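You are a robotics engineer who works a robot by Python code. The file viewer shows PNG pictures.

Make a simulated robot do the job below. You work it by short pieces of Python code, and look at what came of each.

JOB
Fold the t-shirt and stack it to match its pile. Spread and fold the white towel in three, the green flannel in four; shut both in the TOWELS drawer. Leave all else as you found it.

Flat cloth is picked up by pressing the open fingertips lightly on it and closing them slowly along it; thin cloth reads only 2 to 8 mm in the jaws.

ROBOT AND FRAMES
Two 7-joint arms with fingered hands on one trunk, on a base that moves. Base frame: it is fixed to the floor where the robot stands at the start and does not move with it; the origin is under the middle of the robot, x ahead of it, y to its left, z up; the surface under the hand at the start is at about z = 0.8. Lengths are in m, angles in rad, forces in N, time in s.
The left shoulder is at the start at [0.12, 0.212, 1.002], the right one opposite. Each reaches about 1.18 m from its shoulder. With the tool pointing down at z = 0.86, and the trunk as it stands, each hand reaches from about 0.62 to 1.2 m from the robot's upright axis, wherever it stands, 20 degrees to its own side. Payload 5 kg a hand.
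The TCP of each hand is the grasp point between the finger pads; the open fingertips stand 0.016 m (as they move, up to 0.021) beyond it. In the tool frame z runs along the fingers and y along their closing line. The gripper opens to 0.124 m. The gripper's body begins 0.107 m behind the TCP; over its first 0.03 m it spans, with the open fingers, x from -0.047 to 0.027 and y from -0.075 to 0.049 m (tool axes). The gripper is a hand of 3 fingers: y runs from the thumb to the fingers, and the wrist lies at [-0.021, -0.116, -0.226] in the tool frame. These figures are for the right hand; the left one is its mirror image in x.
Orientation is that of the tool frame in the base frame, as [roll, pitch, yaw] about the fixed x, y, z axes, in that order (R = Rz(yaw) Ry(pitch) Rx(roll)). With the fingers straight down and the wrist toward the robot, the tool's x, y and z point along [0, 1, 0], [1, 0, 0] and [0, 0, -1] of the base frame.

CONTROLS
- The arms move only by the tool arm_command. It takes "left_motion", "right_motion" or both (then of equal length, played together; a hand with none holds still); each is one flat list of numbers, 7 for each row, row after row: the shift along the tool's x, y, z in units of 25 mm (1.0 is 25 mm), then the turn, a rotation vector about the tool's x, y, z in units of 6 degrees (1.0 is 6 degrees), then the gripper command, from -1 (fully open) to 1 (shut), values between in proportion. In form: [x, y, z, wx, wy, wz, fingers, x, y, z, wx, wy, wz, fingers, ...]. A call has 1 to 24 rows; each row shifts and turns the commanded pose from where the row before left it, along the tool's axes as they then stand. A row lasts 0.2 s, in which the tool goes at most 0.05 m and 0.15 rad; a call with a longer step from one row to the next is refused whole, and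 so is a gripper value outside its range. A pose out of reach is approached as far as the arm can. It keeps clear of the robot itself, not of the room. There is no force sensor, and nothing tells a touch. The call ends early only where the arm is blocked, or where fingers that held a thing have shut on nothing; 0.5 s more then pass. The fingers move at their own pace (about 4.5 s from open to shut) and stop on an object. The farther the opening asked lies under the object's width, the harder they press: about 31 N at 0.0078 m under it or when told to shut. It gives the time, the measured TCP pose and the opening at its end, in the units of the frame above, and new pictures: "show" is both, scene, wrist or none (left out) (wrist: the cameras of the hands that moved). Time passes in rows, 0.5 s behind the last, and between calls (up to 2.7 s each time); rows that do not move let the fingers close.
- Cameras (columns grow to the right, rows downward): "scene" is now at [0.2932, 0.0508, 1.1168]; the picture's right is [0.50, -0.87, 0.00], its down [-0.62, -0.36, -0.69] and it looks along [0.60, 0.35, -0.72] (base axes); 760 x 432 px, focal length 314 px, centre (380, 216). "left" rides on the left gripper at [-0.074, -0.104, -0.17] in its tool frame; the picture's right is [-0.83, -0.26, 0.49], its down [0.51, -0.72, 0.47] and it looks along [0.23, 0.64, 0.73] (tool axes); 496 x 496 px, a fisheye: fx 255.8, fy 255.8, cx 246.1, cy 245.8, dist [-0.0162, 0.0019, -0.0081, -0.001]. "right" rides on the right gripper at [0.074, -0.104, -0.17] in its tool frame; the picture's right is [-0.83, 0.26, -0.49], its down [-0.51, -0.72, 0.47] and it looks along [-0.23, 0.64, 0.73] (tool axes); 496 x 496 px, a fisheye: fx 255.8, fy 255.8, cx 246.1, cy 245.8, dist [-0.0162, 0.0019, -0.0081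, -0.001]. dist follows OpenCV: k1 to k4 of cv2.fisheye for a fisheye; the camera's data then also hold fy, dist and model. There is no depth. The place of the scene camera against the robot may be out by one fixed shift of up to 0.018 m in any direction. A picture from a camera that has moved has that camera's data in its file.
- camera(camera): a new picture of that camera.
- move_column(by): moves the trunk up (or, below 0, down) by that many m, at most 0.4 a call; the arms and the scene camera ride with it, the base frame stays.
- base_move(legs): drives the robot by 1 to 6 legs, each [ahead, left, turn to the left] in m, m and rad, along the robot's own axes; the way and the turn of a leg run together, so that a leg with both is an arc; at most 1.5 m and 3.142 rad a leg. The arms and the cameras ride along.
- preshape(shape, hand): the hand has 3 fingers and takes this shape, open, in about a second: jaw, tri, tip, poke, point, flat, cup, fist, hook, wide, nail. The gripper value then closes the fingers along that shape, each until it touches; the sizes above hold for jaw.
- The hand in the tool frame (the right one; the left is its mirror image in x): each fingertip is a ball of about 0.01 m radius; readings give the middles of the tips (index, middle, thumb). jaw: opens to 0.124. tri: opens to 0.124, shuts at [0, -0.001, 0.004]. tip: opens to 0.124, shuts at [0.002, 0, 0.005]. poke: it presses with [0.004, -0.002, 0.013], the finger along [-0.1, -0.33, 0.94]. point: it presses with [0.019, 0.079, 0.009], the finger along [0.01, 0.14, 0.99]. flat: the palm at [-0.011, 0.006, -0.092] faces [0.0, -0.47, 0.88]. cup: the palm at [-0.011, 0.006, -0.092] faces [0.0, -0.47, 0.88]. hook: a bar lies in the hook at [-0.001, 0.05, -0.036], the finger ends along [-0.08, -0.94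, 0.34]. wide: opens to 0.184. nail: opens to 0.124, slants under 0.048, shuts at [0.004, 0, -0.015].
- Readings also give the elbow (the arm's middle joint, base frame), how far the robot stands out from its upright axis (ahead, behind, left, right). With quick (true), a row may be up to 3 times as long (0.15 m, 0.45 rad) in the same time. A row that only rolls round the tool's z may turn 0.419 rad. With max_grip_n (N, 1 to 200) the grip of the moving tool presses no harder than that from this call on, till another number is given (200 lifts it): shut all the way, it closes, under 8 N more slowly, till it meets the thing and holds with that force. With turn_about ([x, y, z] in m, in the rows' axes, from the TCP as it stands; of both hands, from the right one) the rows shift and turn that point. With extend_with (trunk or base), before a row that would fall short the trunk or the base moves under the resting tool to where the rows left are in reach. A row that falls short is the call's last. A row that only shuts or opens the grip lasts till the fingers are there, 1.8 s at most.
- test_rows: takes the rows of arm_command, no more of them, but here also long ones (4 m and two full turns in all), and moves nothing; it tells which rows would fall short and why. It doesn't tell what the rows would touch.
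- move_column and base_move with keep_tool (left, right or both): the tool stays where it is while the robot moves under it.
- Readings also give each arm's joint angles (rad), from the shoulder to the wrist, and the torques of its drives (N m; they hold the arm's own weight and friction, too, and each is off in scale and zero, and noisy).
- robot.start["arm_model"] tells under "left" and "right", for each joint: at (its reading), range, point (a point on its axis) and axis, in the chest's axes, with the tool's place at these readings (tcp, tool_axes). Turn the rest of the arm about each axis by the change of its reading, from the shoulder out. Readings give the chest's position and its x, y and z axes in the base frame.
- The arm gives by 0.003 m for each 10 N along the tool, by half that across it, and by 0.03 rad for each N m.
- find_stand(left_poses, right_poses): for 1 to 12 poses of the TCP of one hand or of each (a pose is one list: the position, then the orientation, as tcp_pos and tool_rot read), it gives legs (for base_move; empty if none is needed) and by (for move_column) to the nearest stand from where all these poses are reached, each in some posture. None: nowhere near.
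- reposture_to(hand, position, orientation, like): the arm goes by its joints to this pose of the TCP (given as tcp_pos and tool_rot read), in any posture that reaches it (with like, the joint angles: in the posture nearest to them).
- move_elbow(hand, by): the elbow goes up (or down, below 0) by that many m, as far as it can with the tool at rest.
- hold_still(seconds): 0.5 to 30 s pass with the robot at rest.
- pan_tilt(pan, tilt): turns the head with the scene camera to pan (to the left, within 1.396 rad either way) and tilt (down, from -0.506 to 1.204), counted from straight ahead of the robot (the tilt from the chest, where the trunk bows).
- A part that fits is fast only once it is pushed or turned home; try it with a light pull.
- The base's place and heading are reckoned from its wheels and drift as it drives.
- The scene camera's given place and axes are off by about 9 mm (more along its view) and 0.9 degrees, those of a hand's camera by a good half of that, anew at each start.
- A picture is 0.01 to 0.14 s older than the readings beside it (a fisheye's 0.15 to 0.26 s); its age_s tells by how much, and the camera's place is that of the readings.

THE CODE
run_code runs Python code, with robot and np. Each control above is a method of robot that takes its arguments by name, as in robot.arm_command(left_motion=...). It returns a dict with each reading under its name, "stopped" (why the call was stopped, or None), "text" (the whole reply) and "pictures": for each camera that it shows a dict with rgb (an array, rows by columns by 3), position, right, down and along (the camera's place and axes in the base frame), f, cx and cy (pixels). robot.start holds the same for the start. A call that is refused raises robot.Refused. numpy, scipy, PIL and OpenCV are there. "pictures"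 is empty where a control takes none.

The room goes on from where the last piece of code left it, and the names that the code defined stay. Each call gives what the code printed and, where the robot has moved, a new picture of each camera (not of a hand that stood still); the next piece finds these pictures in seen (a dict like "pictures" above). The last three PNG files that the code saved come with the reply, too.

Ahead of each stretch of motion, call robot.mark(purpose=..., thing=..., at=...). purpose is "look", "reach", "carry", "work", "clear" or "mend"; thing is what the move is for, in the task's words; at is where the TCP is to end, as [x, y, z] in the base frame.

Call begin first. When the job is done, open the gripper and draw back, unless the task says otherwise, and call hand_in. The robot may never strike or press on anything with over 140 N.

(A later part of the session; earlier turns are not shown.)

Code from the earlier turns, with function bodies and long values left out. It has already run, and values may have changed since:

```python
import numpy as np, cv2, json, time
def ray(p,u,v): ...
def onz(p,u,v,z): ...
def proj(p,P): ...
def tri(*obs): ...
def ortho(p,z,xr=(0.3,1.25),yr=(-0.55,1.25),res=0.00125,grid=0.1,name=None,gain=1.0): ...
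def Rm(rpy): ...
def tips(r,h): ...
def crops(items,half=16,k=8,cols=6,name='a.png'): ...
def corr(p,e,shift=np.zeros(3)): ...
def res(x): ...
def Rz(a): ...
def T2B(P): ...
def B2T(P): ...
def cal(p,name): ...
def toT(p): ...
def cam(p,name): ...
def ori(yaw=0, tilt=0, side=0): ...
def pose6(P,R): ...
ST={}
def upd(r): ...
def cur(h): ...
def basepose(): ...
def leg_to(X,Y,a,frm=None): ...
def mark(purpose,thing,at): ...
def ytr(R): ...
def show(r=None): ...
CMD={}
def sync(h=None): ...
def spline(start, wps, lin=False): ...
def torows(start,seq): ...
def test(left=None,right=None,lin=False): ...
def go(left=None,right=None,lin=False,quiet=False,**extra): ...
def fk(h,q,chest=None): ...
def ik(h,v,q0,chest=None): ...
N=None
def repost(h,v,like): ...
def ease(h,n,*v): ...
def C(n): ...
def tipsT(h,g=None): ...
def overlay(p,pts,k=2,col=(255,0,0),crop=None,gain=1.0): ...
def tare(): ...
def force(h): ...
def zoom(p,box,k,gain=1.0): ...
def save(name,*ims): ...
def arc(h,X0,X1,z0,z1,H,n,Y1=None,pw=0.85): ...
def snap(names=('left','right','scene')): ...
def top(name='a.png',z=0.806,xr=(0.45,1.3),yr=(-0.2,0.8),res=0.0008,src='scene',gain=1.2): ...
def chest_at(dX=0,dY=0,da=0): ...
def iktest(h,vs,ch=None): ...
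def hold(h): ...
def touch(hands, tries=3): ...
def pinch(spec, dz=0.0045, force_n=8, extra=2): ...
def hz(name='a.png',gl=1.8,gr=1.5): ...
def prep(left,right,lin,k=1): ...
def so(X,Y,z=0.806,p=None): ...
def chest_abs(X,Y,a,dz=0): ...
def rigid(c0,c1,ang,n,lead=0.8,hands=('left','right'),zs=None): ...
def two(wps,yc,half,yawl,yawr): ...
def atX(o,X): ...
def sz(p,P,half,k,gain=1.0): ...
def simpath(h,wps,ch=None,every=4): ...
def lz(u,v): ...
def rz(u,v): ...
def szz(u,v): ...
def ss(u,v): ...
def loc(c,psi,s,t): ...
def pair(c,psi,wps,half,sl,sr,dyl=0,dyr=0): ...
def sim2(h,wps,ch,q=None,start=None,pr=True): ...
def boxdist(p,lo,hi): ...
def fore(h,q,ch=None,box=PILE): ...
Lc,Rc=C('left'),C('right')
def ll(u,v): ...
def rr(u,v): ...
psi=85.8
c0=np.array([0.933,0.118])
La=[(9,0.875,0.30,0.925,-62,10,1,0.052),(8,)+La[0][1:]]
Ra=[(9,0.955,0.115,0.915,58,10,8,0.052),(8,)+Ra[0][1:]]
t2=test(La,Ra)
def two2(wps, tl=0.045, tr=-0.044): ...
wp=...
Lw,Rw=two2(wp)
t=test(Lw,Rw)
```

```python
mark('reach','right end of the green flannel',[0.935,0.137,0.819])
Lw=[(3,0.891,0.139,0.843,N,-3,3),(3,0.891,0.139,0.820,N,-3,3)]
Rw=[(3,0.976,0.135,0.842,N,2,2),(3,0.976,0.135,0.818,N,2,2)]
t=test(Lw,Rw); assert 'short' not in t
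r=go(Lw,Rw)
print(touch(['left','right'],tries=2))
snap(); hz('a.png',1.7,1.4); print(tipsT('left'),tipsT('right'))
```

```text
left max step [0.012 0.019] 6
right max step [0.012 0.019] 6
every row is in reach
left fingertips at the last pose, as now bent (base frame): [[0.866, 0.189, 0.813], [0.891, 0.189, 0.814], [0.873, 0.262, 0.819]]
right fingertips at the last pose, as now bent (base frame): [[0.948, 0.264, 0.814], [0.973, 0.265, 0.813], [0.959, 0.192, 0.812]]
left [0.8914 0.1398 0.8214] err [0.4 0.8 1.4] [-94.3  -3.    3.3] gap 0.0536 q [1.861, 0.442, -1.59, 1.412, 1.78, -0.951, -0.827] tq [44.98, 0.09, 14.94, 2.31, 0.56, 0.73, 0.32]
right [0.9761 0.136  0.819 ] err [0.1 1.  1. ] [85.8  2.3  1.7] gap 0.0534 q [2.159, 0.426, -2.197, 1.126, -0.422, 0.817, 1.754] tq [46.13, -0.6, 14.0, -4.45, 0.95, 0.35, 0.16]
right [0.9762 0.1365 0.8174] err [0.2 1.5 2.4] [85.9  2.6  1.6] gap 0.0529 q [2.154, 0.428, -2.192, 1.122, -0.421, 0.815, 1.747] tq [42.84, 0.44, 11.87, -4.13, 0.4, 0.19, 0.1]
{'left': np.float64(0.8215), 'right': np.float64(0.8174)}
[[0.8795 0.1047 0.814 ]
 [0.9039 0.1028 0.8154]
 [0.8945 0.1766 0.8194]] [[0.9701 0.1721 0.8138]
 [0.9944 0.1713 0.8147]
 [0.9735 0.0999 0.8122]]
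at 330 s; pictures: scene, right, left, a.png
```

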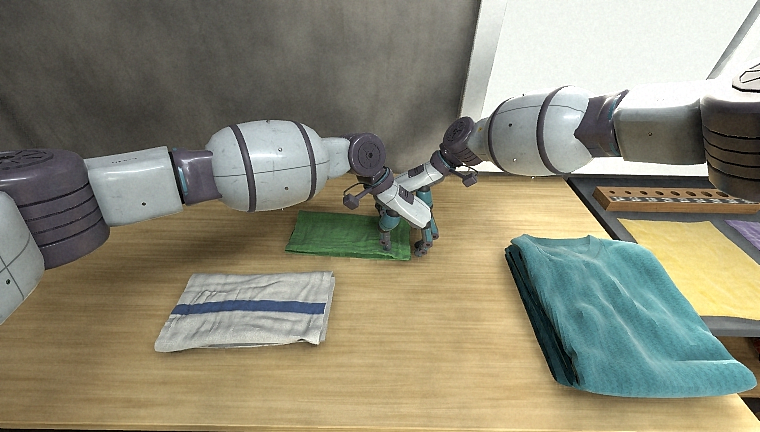

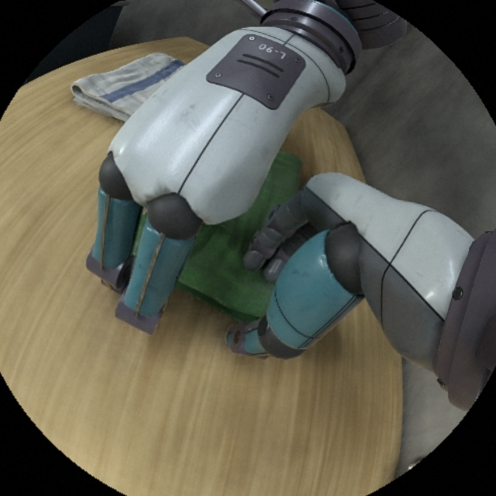

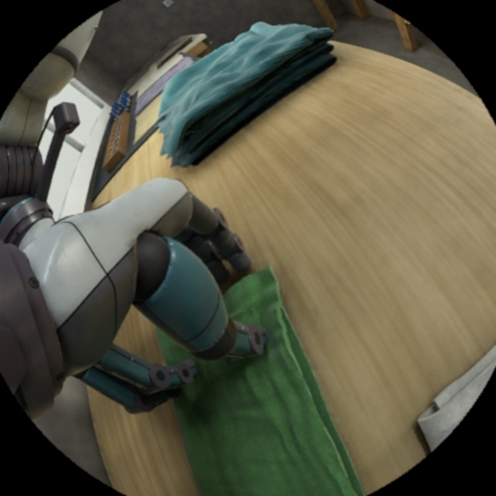

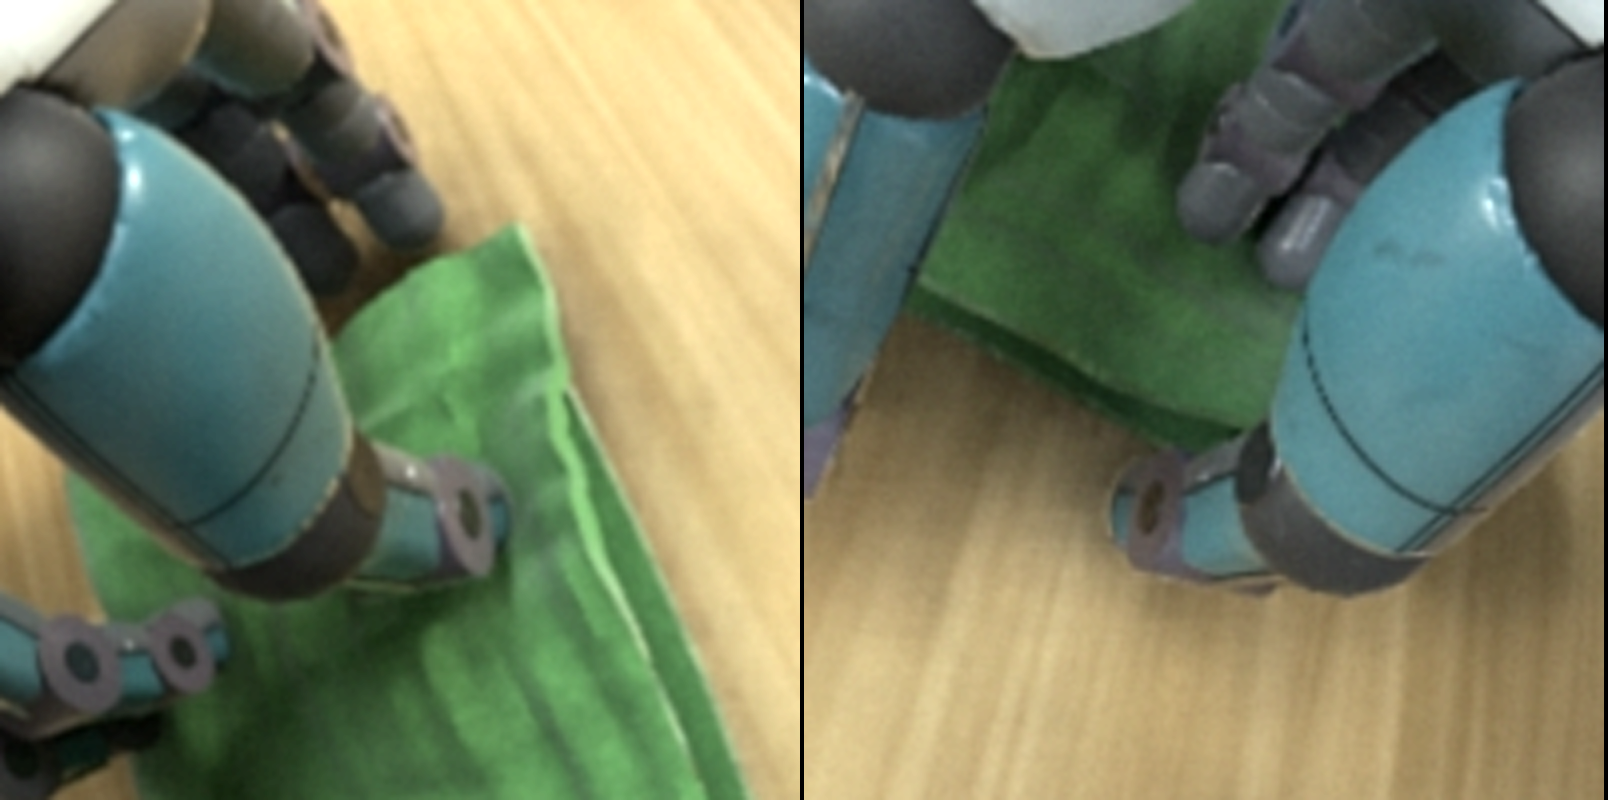

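```python
mark('work','fold the green flannel in four',[0.937,0.165,0.858])
r=pinch({'left':-1,'right':1},dz=0.0035,force_n=10)
Lw=[(2,N,N,0.825),(4,0.893,0.166,0.858,N,3)]; Rw=[(2,N,N,0.822),(4,0.978,0.161,0.856,N,-1)]
r=go(Lw,Rw)
snap(); save('a.png',zoom(seen['left'],(130,180,380,430),3,1.7),zoom(seen['right'],(90,180,340,430),3,1.5))
save('b.png',sz(C('scene'),[0.93,0.17,0.84],55,9,1.1))
```

```text
left [0.8926 0.1614 0.8202] err [0.  1.4 2.2] [-94.3  -3.1   3.3] gap 0.0189 q [1.85, 0.475, -1.578, 1.422, 1.784, -0.963, -0.852] tq [45.46, 0.02, 14.67, 1.94, 0.32, 0.44, 0.25]
right [0.9774 0.1581 0.8184] err [-0.2  2.2  4.5] [85.8  2.4  1.8] gap 0.0012 q [2.154, 0.394, -2.192, 1.112, -0.422, 0.806, 1.773] tq [41.76, 1.54, 9.96, -5.17, -0.4, -0.01, 0.01]
left [[-0.008, 0.0158, 0.004], [0.0164, 0.018, 0.0037], [-0.0005, -0.0111, 0.0017]]
right [[0.008, 0.0092, 0.0055], [-0.0163, 0.0112, 0.0041], [-0.0004, -0.0141, 0.004]]
left [0.894  0.1666 0.8582] err [1.  0.6 0.2] [-94.3   3.1   3.3] gap 0.0117 q [1.843, 0.529, -1.508, 1.456, 1.871, -0.958, -0.908] tq [46.51, 0.39, 16.57, 2.32, 0.78, 0.82, 0.24]
right [0.9776 0.1611 0.8545] err [-0.4  0.1 -1.5] [85.8 -1.   1.9] gap 0.0003 q [2.236, 0.374, -2.234, 1.145, -0.45, 0.824, 1.859] tq [49.25, -0.58, 15.69, -6.79, 1.2, -0.1, 0.1]
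box (335, 174, 445, 284) k 9
at 335 s; pictures: scene, right, left, a.png, b.png
```

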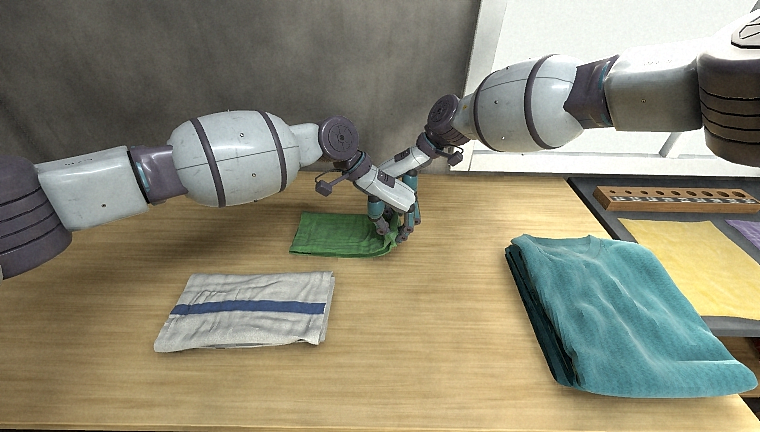

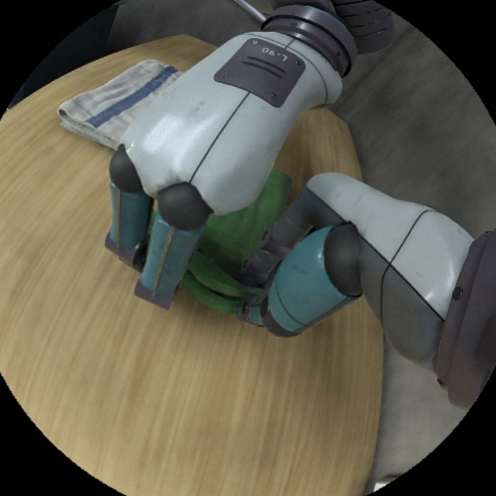

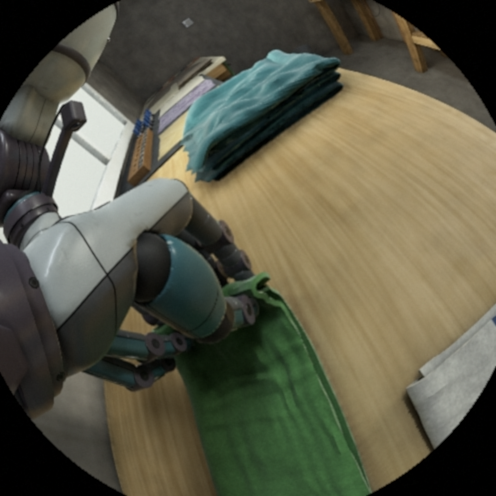

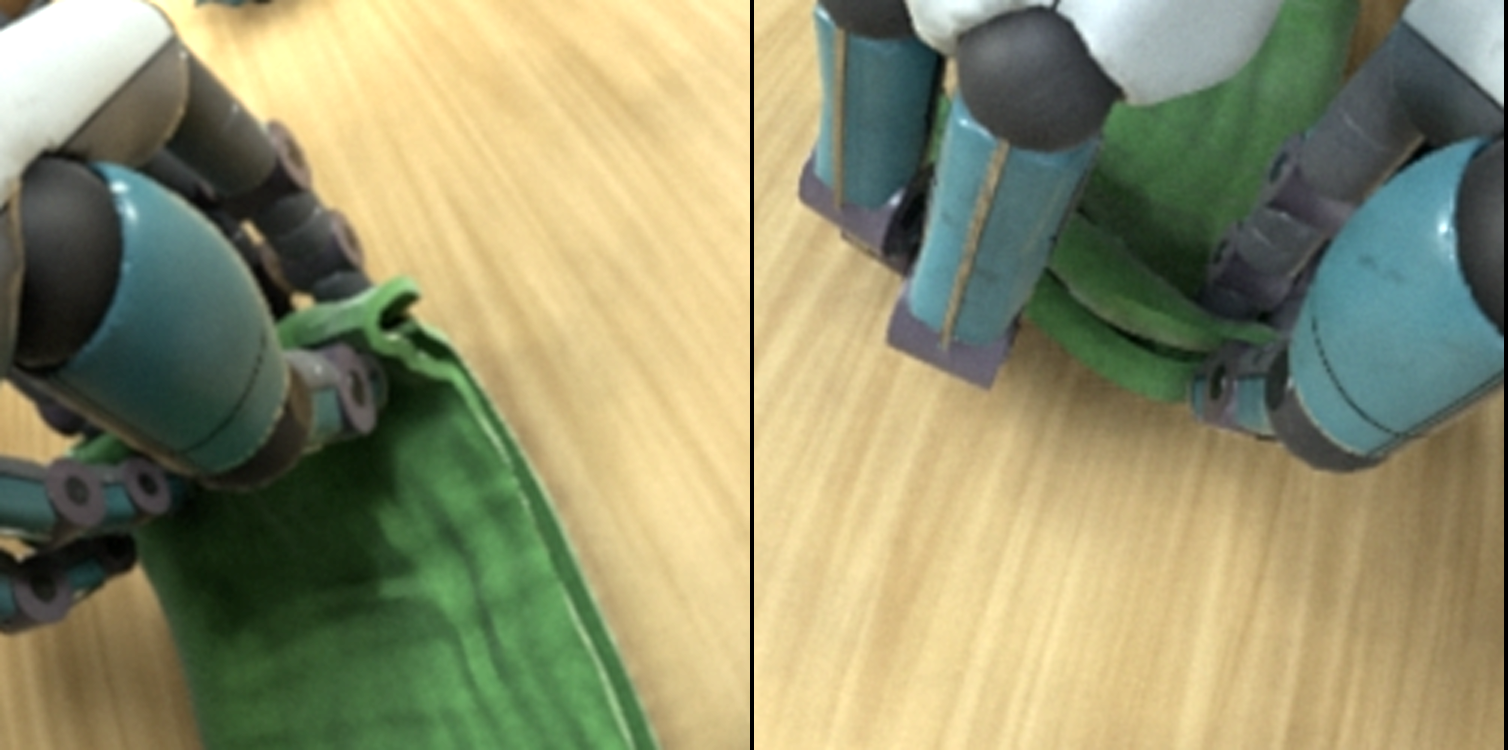

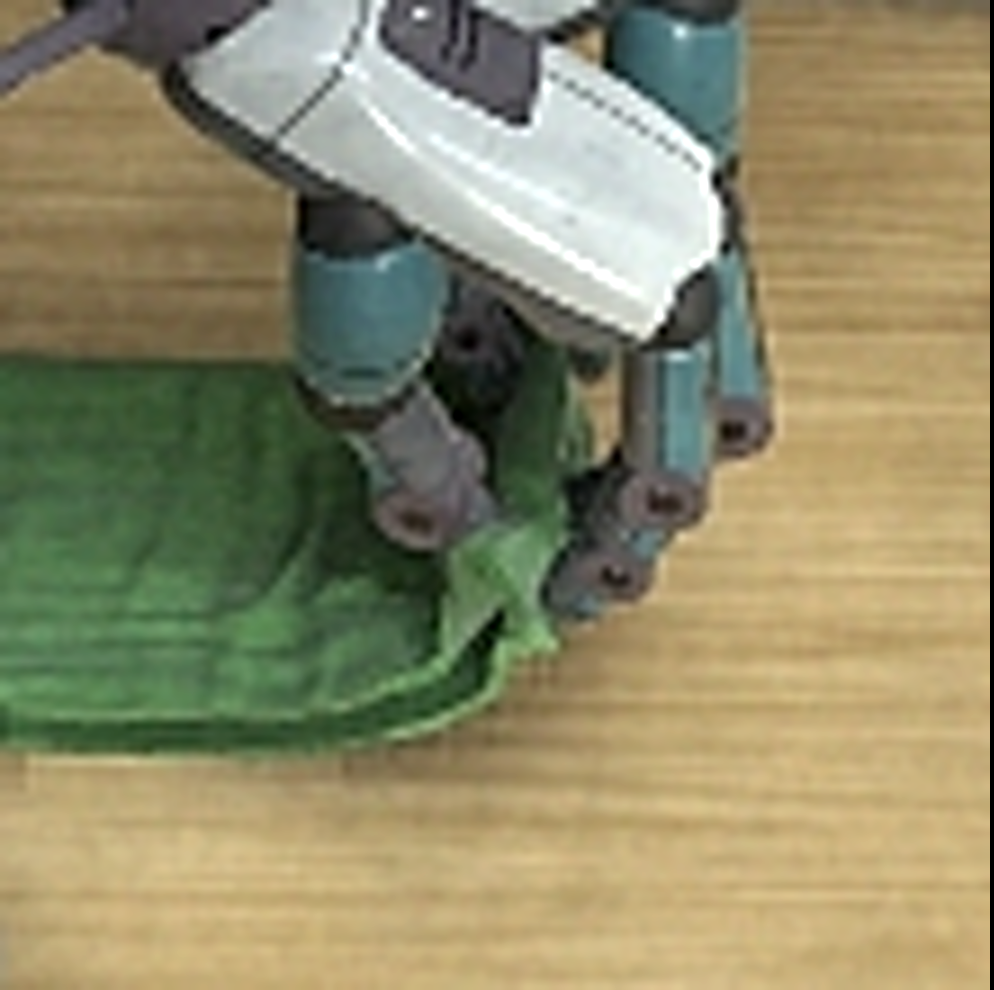

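```python
top('c.png',0.81,(0.8,1.1),(0.1,0.5),0.0005)
mark('work','fold the green flannel in four',[0.952,0.365,0.858])
wp=[(3,0.085,0.905,8,-4,2),(3,0.135,0.94,16,-9,-1),(3,0.17,0.925,24,-14,-4),(3,0.212,0.892,33,-20,-8),(4,0.248,0.86,41,-25,-11)]
Lw,Rw=two2(wp,tl=0.044,tr=-0.042); t=test(Lw,Rw); assert 'short' not in t
r=go(Lw,Rw)
snap(); save('a.png',zoom(seen['left'],(130,180,400,450),2.8,1.7),zoom(seen['right'],(90,180,360,450),2.8,1.5))
save('b.png',sz(C('scene'),[0.95,0.34,0.84],55,9,1.1))
```

```text
left max step [0.023 0.055] 16
right max step [0.023 0.045] 16
every row is in reach
left fingertips at the last pose, as now bent (base frame): [[0.859, 0.441, 0.866], [0.884, 0.444, 0.868], [0.867, 0.461, 0.852]]
right fingertips at the last pose, as now bent (base frame): [[0.947, 0.461, 0.848], [0.969, 0.465, 0.854], [0.955, 0.443, 0.861]]
left [0.9078 0.3699 0.8593] err [ 0.6  1.3 -0.7] [-94.2  41.1   5.3] gap 0.009 q [1.428, 0.771, -1.03, 1.225, 2.519, -1.203, -1.669] tq [41.05, 11.77, 14.08, 6.44, 1.59, -0.7, 0.38]
right [0.9933 0.363  0.8586] err [ 0.2  0.7 -1.4] [ 85.7 -25.1 -11.3] gap 0.0005 q [2.178, -0.068, -2.103, 0.913, -1.141, 0.956, 2.417] tq [50.48, 3.81, 13.45, -7.53, -0.16, -0.82, -0.06]
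box (266, 168, 376, 278) k 9
at 338 s; pictures: scene, right, left, c.png, a.png, b.png
```

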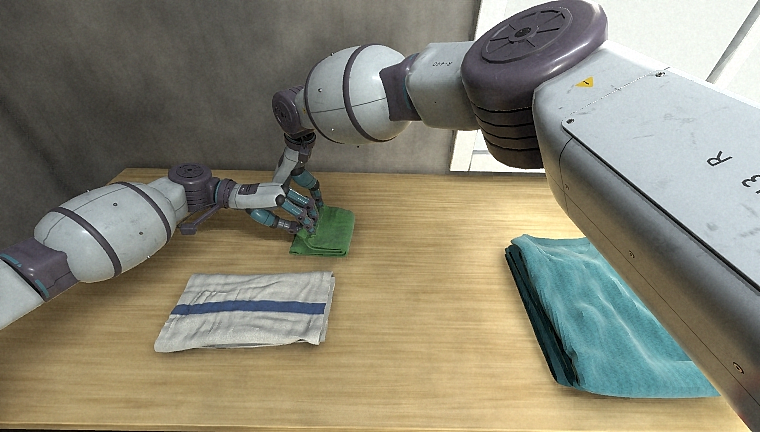

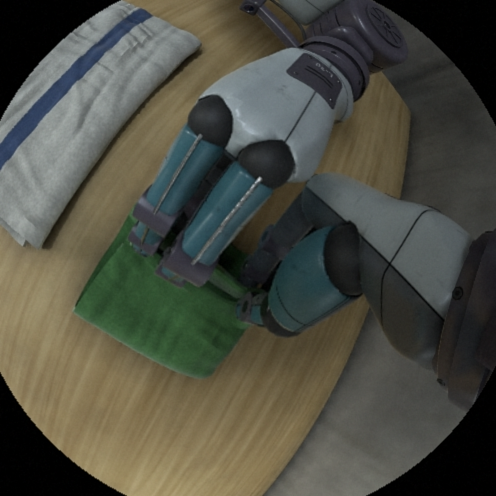

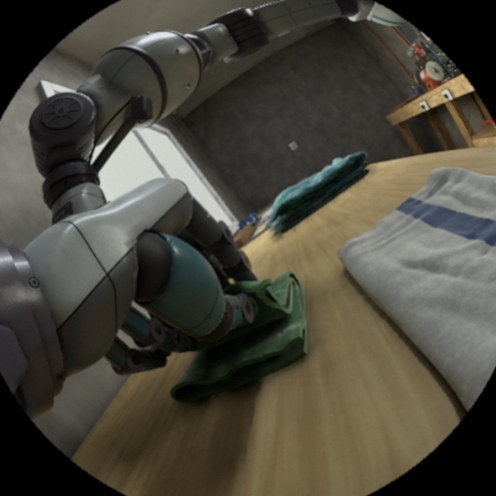

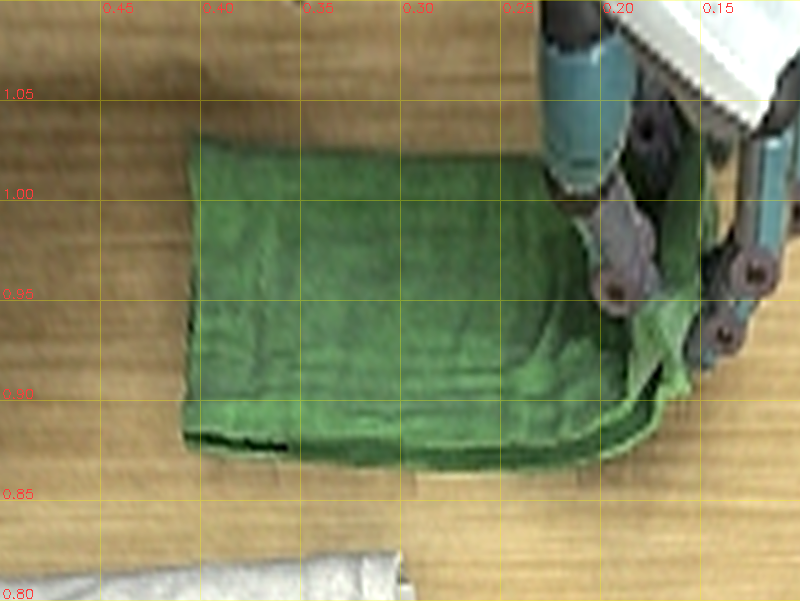

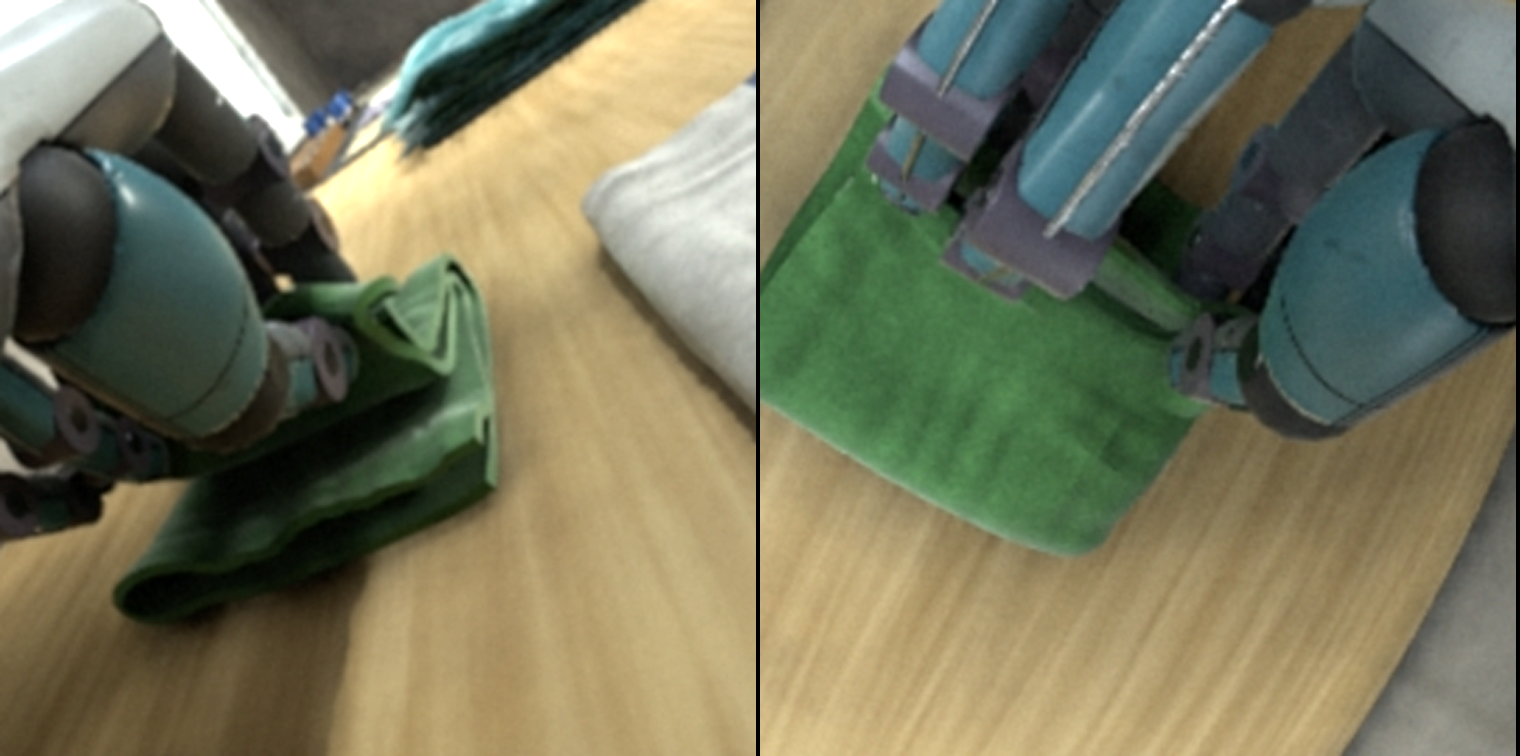

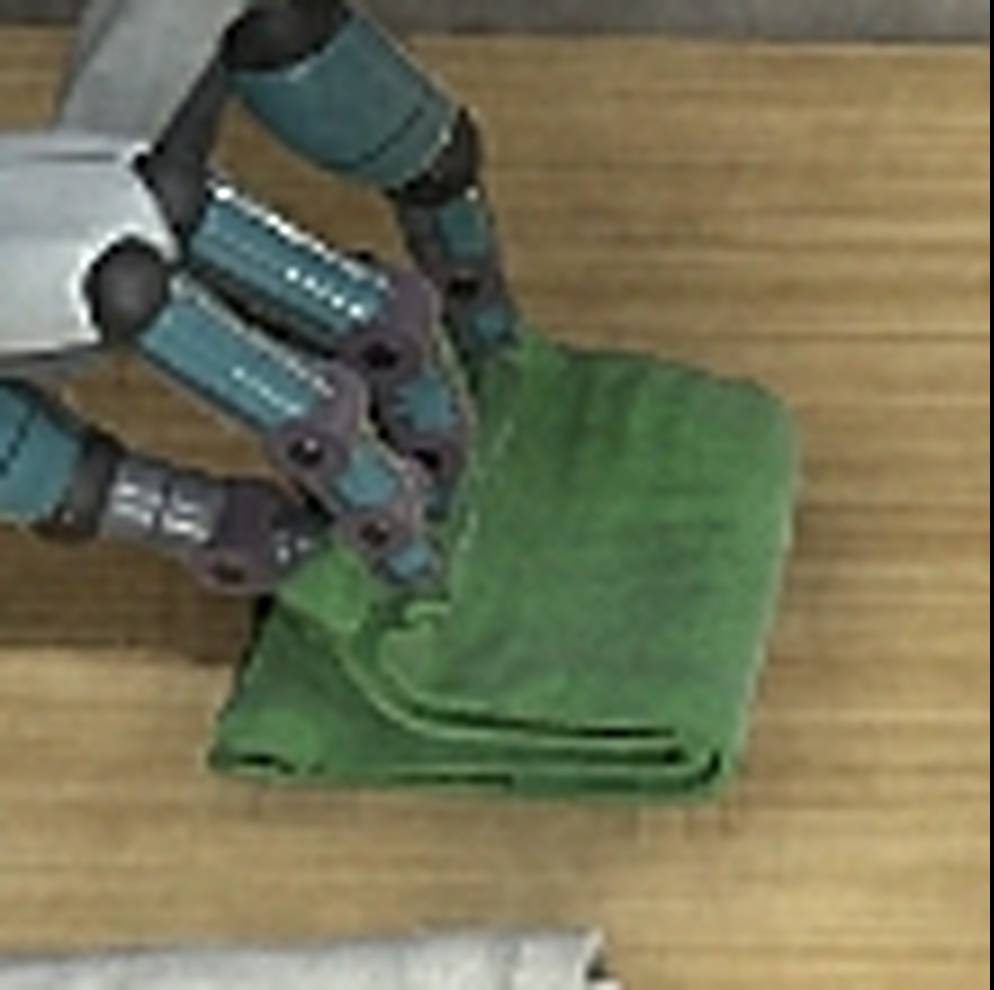

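```python
mark('work','fold the green flannel in four',[0.953,0.385,0.843])
Lw,Rw=two2([(4,0.266,0.843,40,-24,-12)],tl=0.046,tr=-0.042); t=test(Lw,Rw); assert 'short' not in t
r=go(Lw,Rw)
mark('clear','the green flannel',[0.955,0.405,0.845])
Lw,Rw=two2([(6,0.287,0.845,14,-10,-12,0.036)],tl=0.046,tr=-0.042); t=test(Lw,Rw); assert 'short' not in t
r=go(Lw,Rw)
snap(); save('a.png',zoom(seen['left'],(130,180,400,450),2.8,1.7),zoom(seen['right'],(90,180,360,450),2.8,1.5))
save('b.png',sz(C('scene'),[0.95,0.34,0.84],55,9,1.1)); print(tipsT('left'),tipsT('right'))
```

```text
left max step [0.006 0.004] 4
right max step [0.006 0.006] 4
every row is in reach
left fingertips at the last pose, as now bent (base frame): [[0.857, 0.458, 0.848], [0.881, 0.461, 0.849], [0.866, 0.478, 0.836]]
right fingertips at the last pose, as now bent (base frame): [[0.947, 0.478, 0.832], [0.969, 0.483, 0.837], [0.954, 0.462, 0.844]]
left [0.9075 0.3875 0.8433] err [0.9 0.8 0.3] [-94.1  40.    5.2] gap 0.009 q [1.421, 0.775, -1.033, 1.192, 2.512, -1.229, -1.693] tq [39.43, 12.01, 13.19, 6.35, 1.6, -1.05, 0.58]
right [0.9941 0.3812 0.8423] err [-0.3  1.  -0.7] [ 85.7 -24.2 -12.2] gap 0.0007 q [2.1, -0.073, -1.983, 0.878, -1.292, 0.986, 2.44] tq [51.24, 3.44, 13.75, -6.97, -0.43, -0.93, -0.12]
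left max step [0.004 0.076] 6
right max step [0.004 0.041] 6
every row is in reach
left fingertips at the last pose, as now bent (base frame): [[0.857, 0.479, 0.843], [0.881, 0.481, 0.846], [0.865, 0.502, 0.841]]
right fingertips at the last pose, as now bent (base frame): [[0.946, 0.502, 0.835], [0.968, 0.504, 0.841], [0.954, 0.483, 0.843]]
left [0.9084 0.4093 0.8445] err [ 0.3  1.7 -0.5] [-94.2  14.2   5.2] gap 0.0348 q [1.618, 0.841, -1.23, 1.36, 2.136, -1.138, -1.41] tq [41.4, 7.9, 16.09, 4.59, 1.37, 0.38, 0.35]
right [0.9962 0.4016 0.8441] err [ 0.3  0.4 -0.9] [ 85.5 -10.4 -12. ] gap 0.032 q [2.044, 0.033, -1.861, 0.974, -1.286, 0.827, 2.416] tq [50.3, 0.94, 15.59, -2.65, 0.48, -0.82, 0.2]
box (266, 168, 376, 278) k 9
[[0.8983 0.3804 0.8452]
 [0.9217 0.3801 0.8476]
 [0.9107 0.4363 0.8347]] [[0.99   0.4275 0.8327]
 [1.0157 0.4268 0.8376]
 [0.9947 0.3741 0.8454]]
at 342 s; pictures: scene, right, left, a.png, b.png
```

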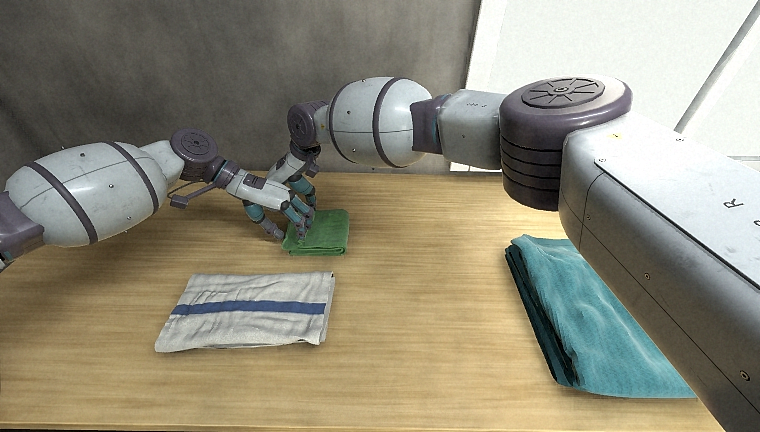

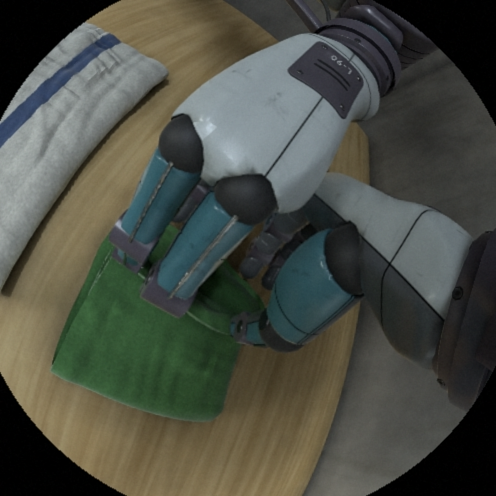

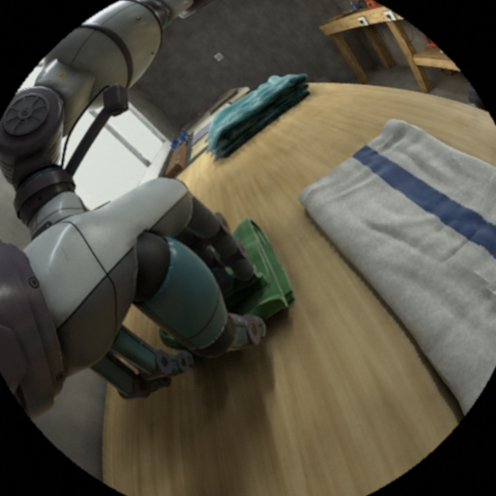

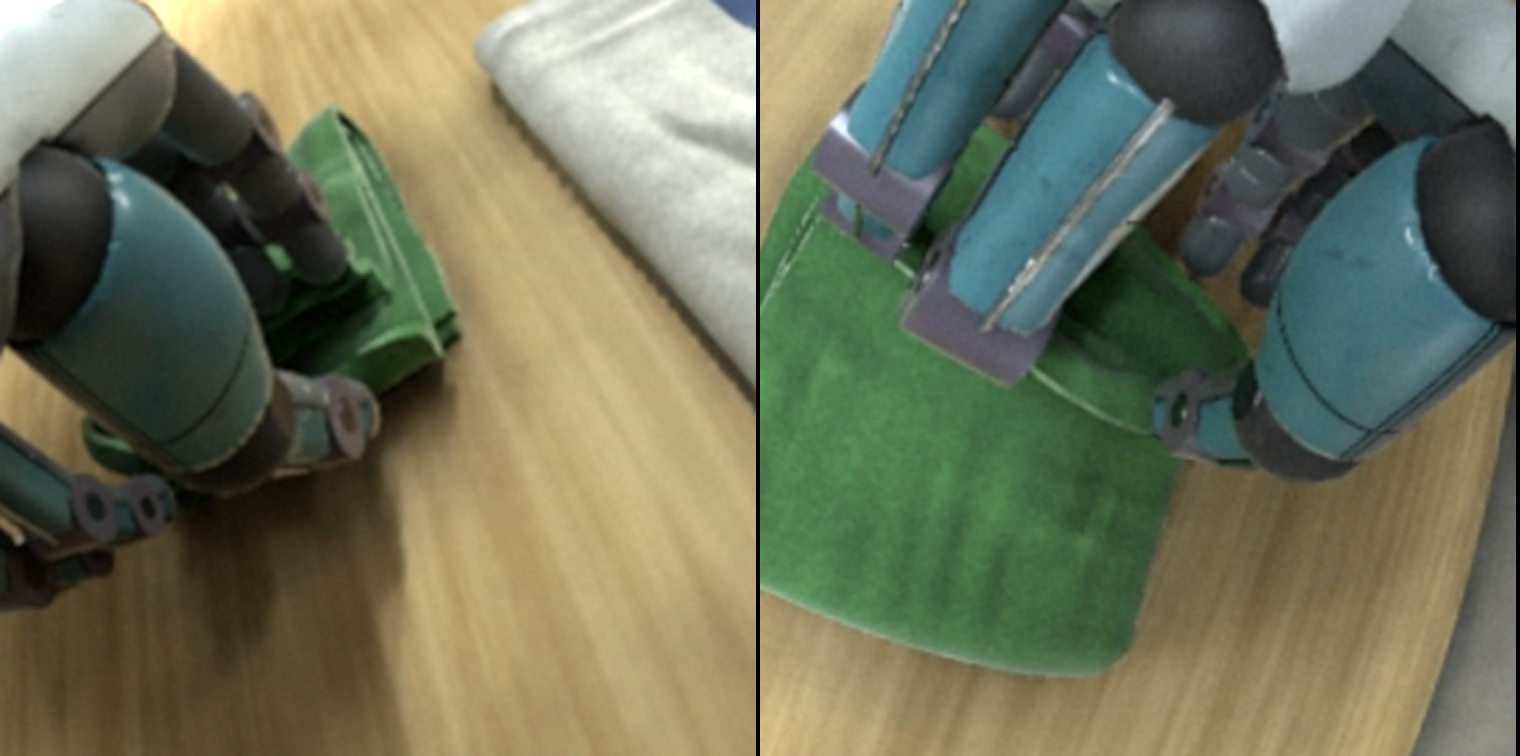

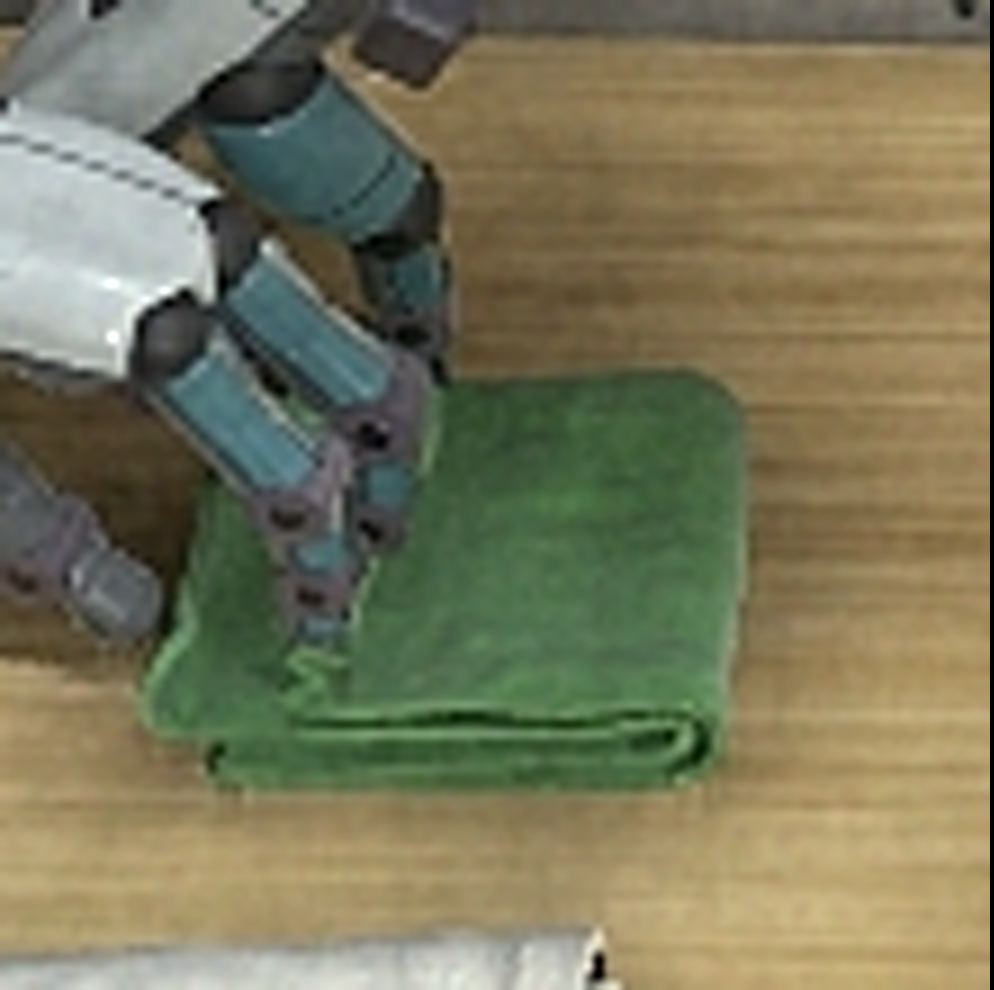

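```python
mark('clear','the green flannel',[0.94,0.44,0.92])
Lw,Rw=two2([(5,0.325,0.839,6,-5,-13,0.036),(4,0.338,0.875,8,-2,-13,0.045)],tl=0.046,tr=-0.038)
Lw+=[(7,0.86,0.52,0.94,-65,10,0,0.052)]; Rw+=[(7,0.98,0.33,0.95,62,5,-6,0.052)]
t=test(Lw,Rw); assert 'short' not in t
r=go(Lw,Rw)
snap(); save('a.png',sz(C('left'),[0.95,0.34,0.82],90,4,1.7),sz(C('right'),[0.95,0.34,0.82],90,4,1.5))
save('b.png',sz(C('scene'),[0.95,0.34,0.84],55,9,1.1))
```

```text
left max step [0.019 0.114] 16
right max step [0.032 0.098] 16
every row is in reach
left fingertips at the last pose, as now bent (base frame): [[0.813, 0.572, 0.94], [0.833, 0.584, 0.94], [0.792, 0.625, 0.932]]
right fingertips at the last pose, as now bent (base frame): [[0.946, 0.452, 0.945], [0.969, 0.442, 0.948], [0.934, 0.398, 0.942]]
left [0.8599 0.5208 0.94  ] err [-0.1  0.8  0. ] [-65.   10.1   0.2] gap 0.0496 q [1.719, 1.176, -1.271, 1.681, 2.012, -0.932, -0.846] tq [32.34, 9.43, 16.88, 1.87, 0.86, 1.01, 0.24]
right [0.9802 0.3309 0.9488] err [ 0.2  0.9 -1.2] [62.   5.3 -6. ] gap 0.0493 q [2.37, 0.26, -2.166, 1.401, -1.169, 0.393, 2.991] tq [46.64, 2.03, 16.79, -6.49, 0.25, -1.25, 0.22]
box (169, 150, 349, 330) k 4
box (75, 234, 255, 414) k 4
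box (266, 168, 376, 278) k 9
at 345 s; pictures: scene, right, left, a.png, b.png
```

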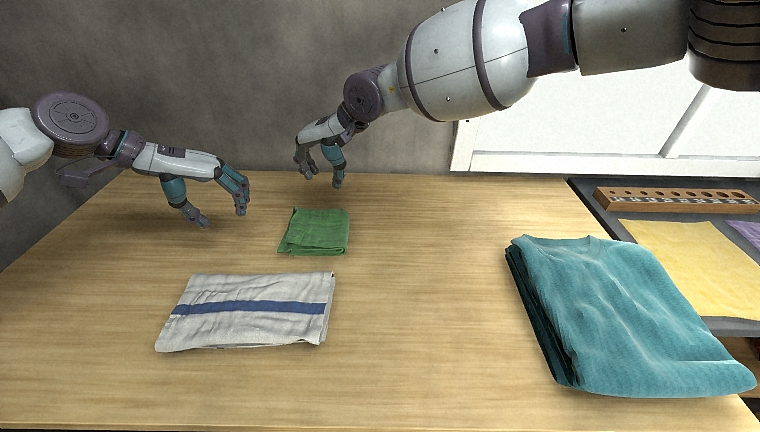

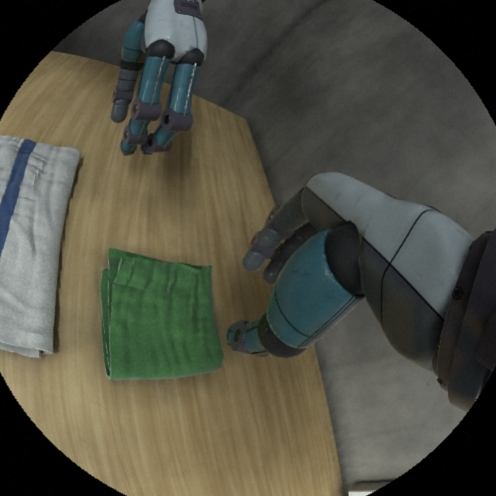

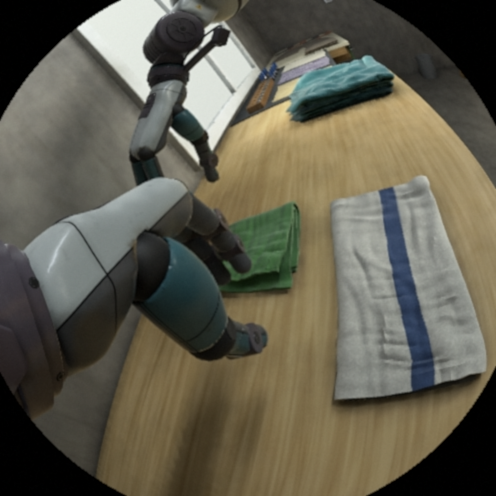

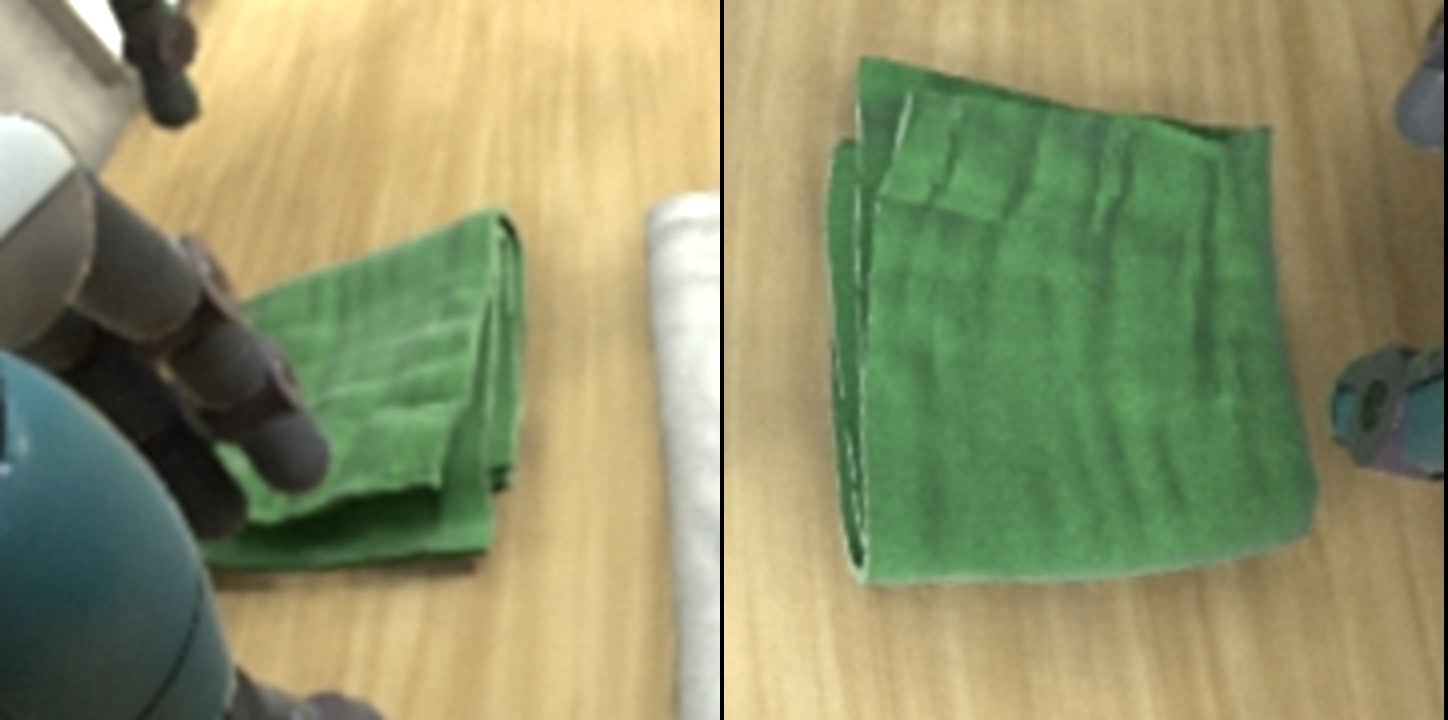

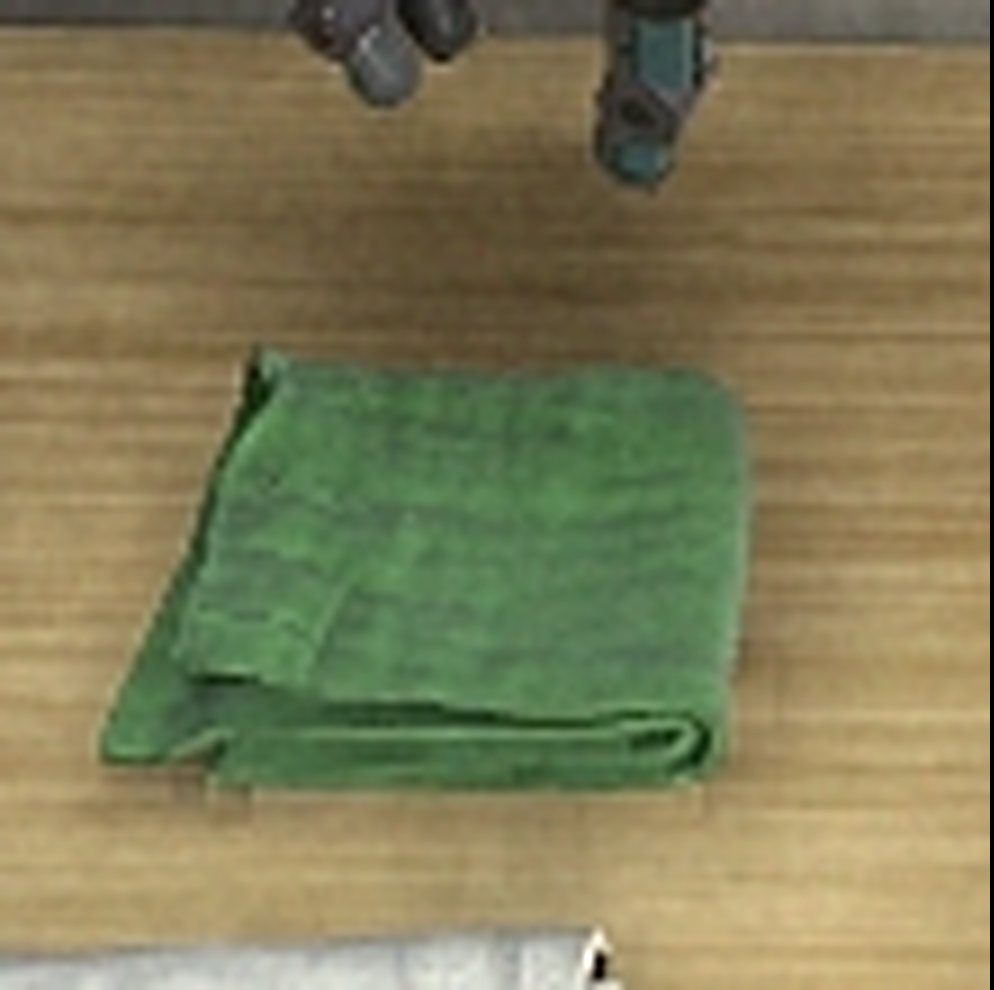

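```python
S,Lc,Rc=C('scene'),C('left'),C('right')
def ss(u,v): return (S,266+u/9,168+v/9)
def rr(u,v): return (Rc,75+(u-724)/4,234+v/4)
def ll(u,v): return (Lc,169+u/4,150+v/4)
print('inner corner',tri(ss(103,755),rr(862,57),ll(488,552)))
print('top corner',tri(ss(175,662),rr(912,93),ll(440,487)))
print('bottom corner',tri(ss(210,780),ll(510,488)))
print('far left',tri(ss(258,348),rr(1270,128)))
print('fold near',tri(ss(722,740),rr(865,585)), 'fold top',tri(ss(670,710),ll(490,210)))
print('fold far',tri(ss(742,410),rr(1312,530)))
ortho(Rc,0.818,(0.82,1.08),(0.2,0.48),0.0004,0.02,'a.png',1.4)
print(CMD,ST['right_joint angles'])
Rw=[(8,0.947,0.275,0.885,87,18,0,0.044),(5,0.945,0.278,0.826,87,18,0,0.044),(4,0.945,0.293,0.825,87,30,0,0.0),(6,0.94,0.28,0.90,87,35,0)]
Rw2=Rw+[(14,0.82,0.02,1.02,5,30,0)]
t=test(None,Rw2); sim2('right',Rw2,None)
```

```text
inner corner (array([0.8826, 0.4364, 0.8083]), [0.0013, 0.0014, 0.0022])
top corner (array([0.8966, 0.4173, 0.8266]), [0.0005, 0.0011, 0.0009])
bottom corner (array([0.88  , 0.4077, 0.8026]), [0.0015, 0.0015])
far left (array([1.0198, 0.4197, 0.8342]), [0.0, 0.0])
fold near (array([0.8799, 0.2736, 0.8181]), [0.0002, 0.0002]) fold top (array([0.8826, 0.2858, 0.8311]), [0.0036, 0.0036])
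fold far (array([1.0317, 0.2822, 0.8033]), [0.0015, 0.0015])
{'left': array([  0.86 ,   0.52 ,   0.94 , -65.   ,  10.   ,   0.   ,   0.052]), 'right': array([ 0.98 ,  0.33 ,  0.95 , 62.   ,  5.   , -6.   ,  0.052])} [2.37, 0.26, -2.166, 1.401, -1.169, 0.393, 2.991]
right max step [0.027 0.141] 45
every row is in reach
right fingertips at the last pose, as now bent (base frame): [[0.845, 0.113, 1.032], [0.849, 0.089, 1.032], [0.785, 0.094, 0.998]]
r [ 0.95  0.28  0.88 87.   18.    0.  ] [ 1.91  0.48 -1.63  1.28 -0.82  0.78  2.  ] m 0.88 elb [ 0.63 -0.2   1.14] wr [0.96 0.09 1.06] cam [0.87 0.13 1.01]
r [ 0.94  0.28  0.83 87.   18.    0.  ] [ 1.83  0.45 -1.62  1.23 -0.82  0.76  1.92] m 0.85 elb [ 0.63 -0.18  1.11] wr [0.96 0.1  1.  ] cam [0.86 0.13 0.96]
r [ 0.94  0.29  0.82 87.   30.    0.  ] [ 1.68  0.45 -1.45  1.19 -0.7   0.78  1.72] m 0.86 elb [ 0.61 -0.19  1.05] wr [0.96 0.08 0.96] cam [0.86 0.12 0.92]
r [ 0.94  0.28  0.9  87.   35.    0.  ] [ 1.71  0.52 -1.4   1.29 -0.65  0.78  1.75] m 0.93 elb [ 0.6  -0.22  1.07] wr [0.95 0.05 1.02] cam [0.86 0.1  0.98]
r [ 0.82  0.02  1.02  5.   30.    0.  ] [ 2.75  0.88 -2.54  2.37  0.19 -1.04  2.02] m 0.03 elb [ 0.46 -0.36  1.39] wr [ 0.61 -0.02  1.16] cam [0.64 0.08 1.12]
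worst 0.0
at 345 s; pictures: scene, a.png
```

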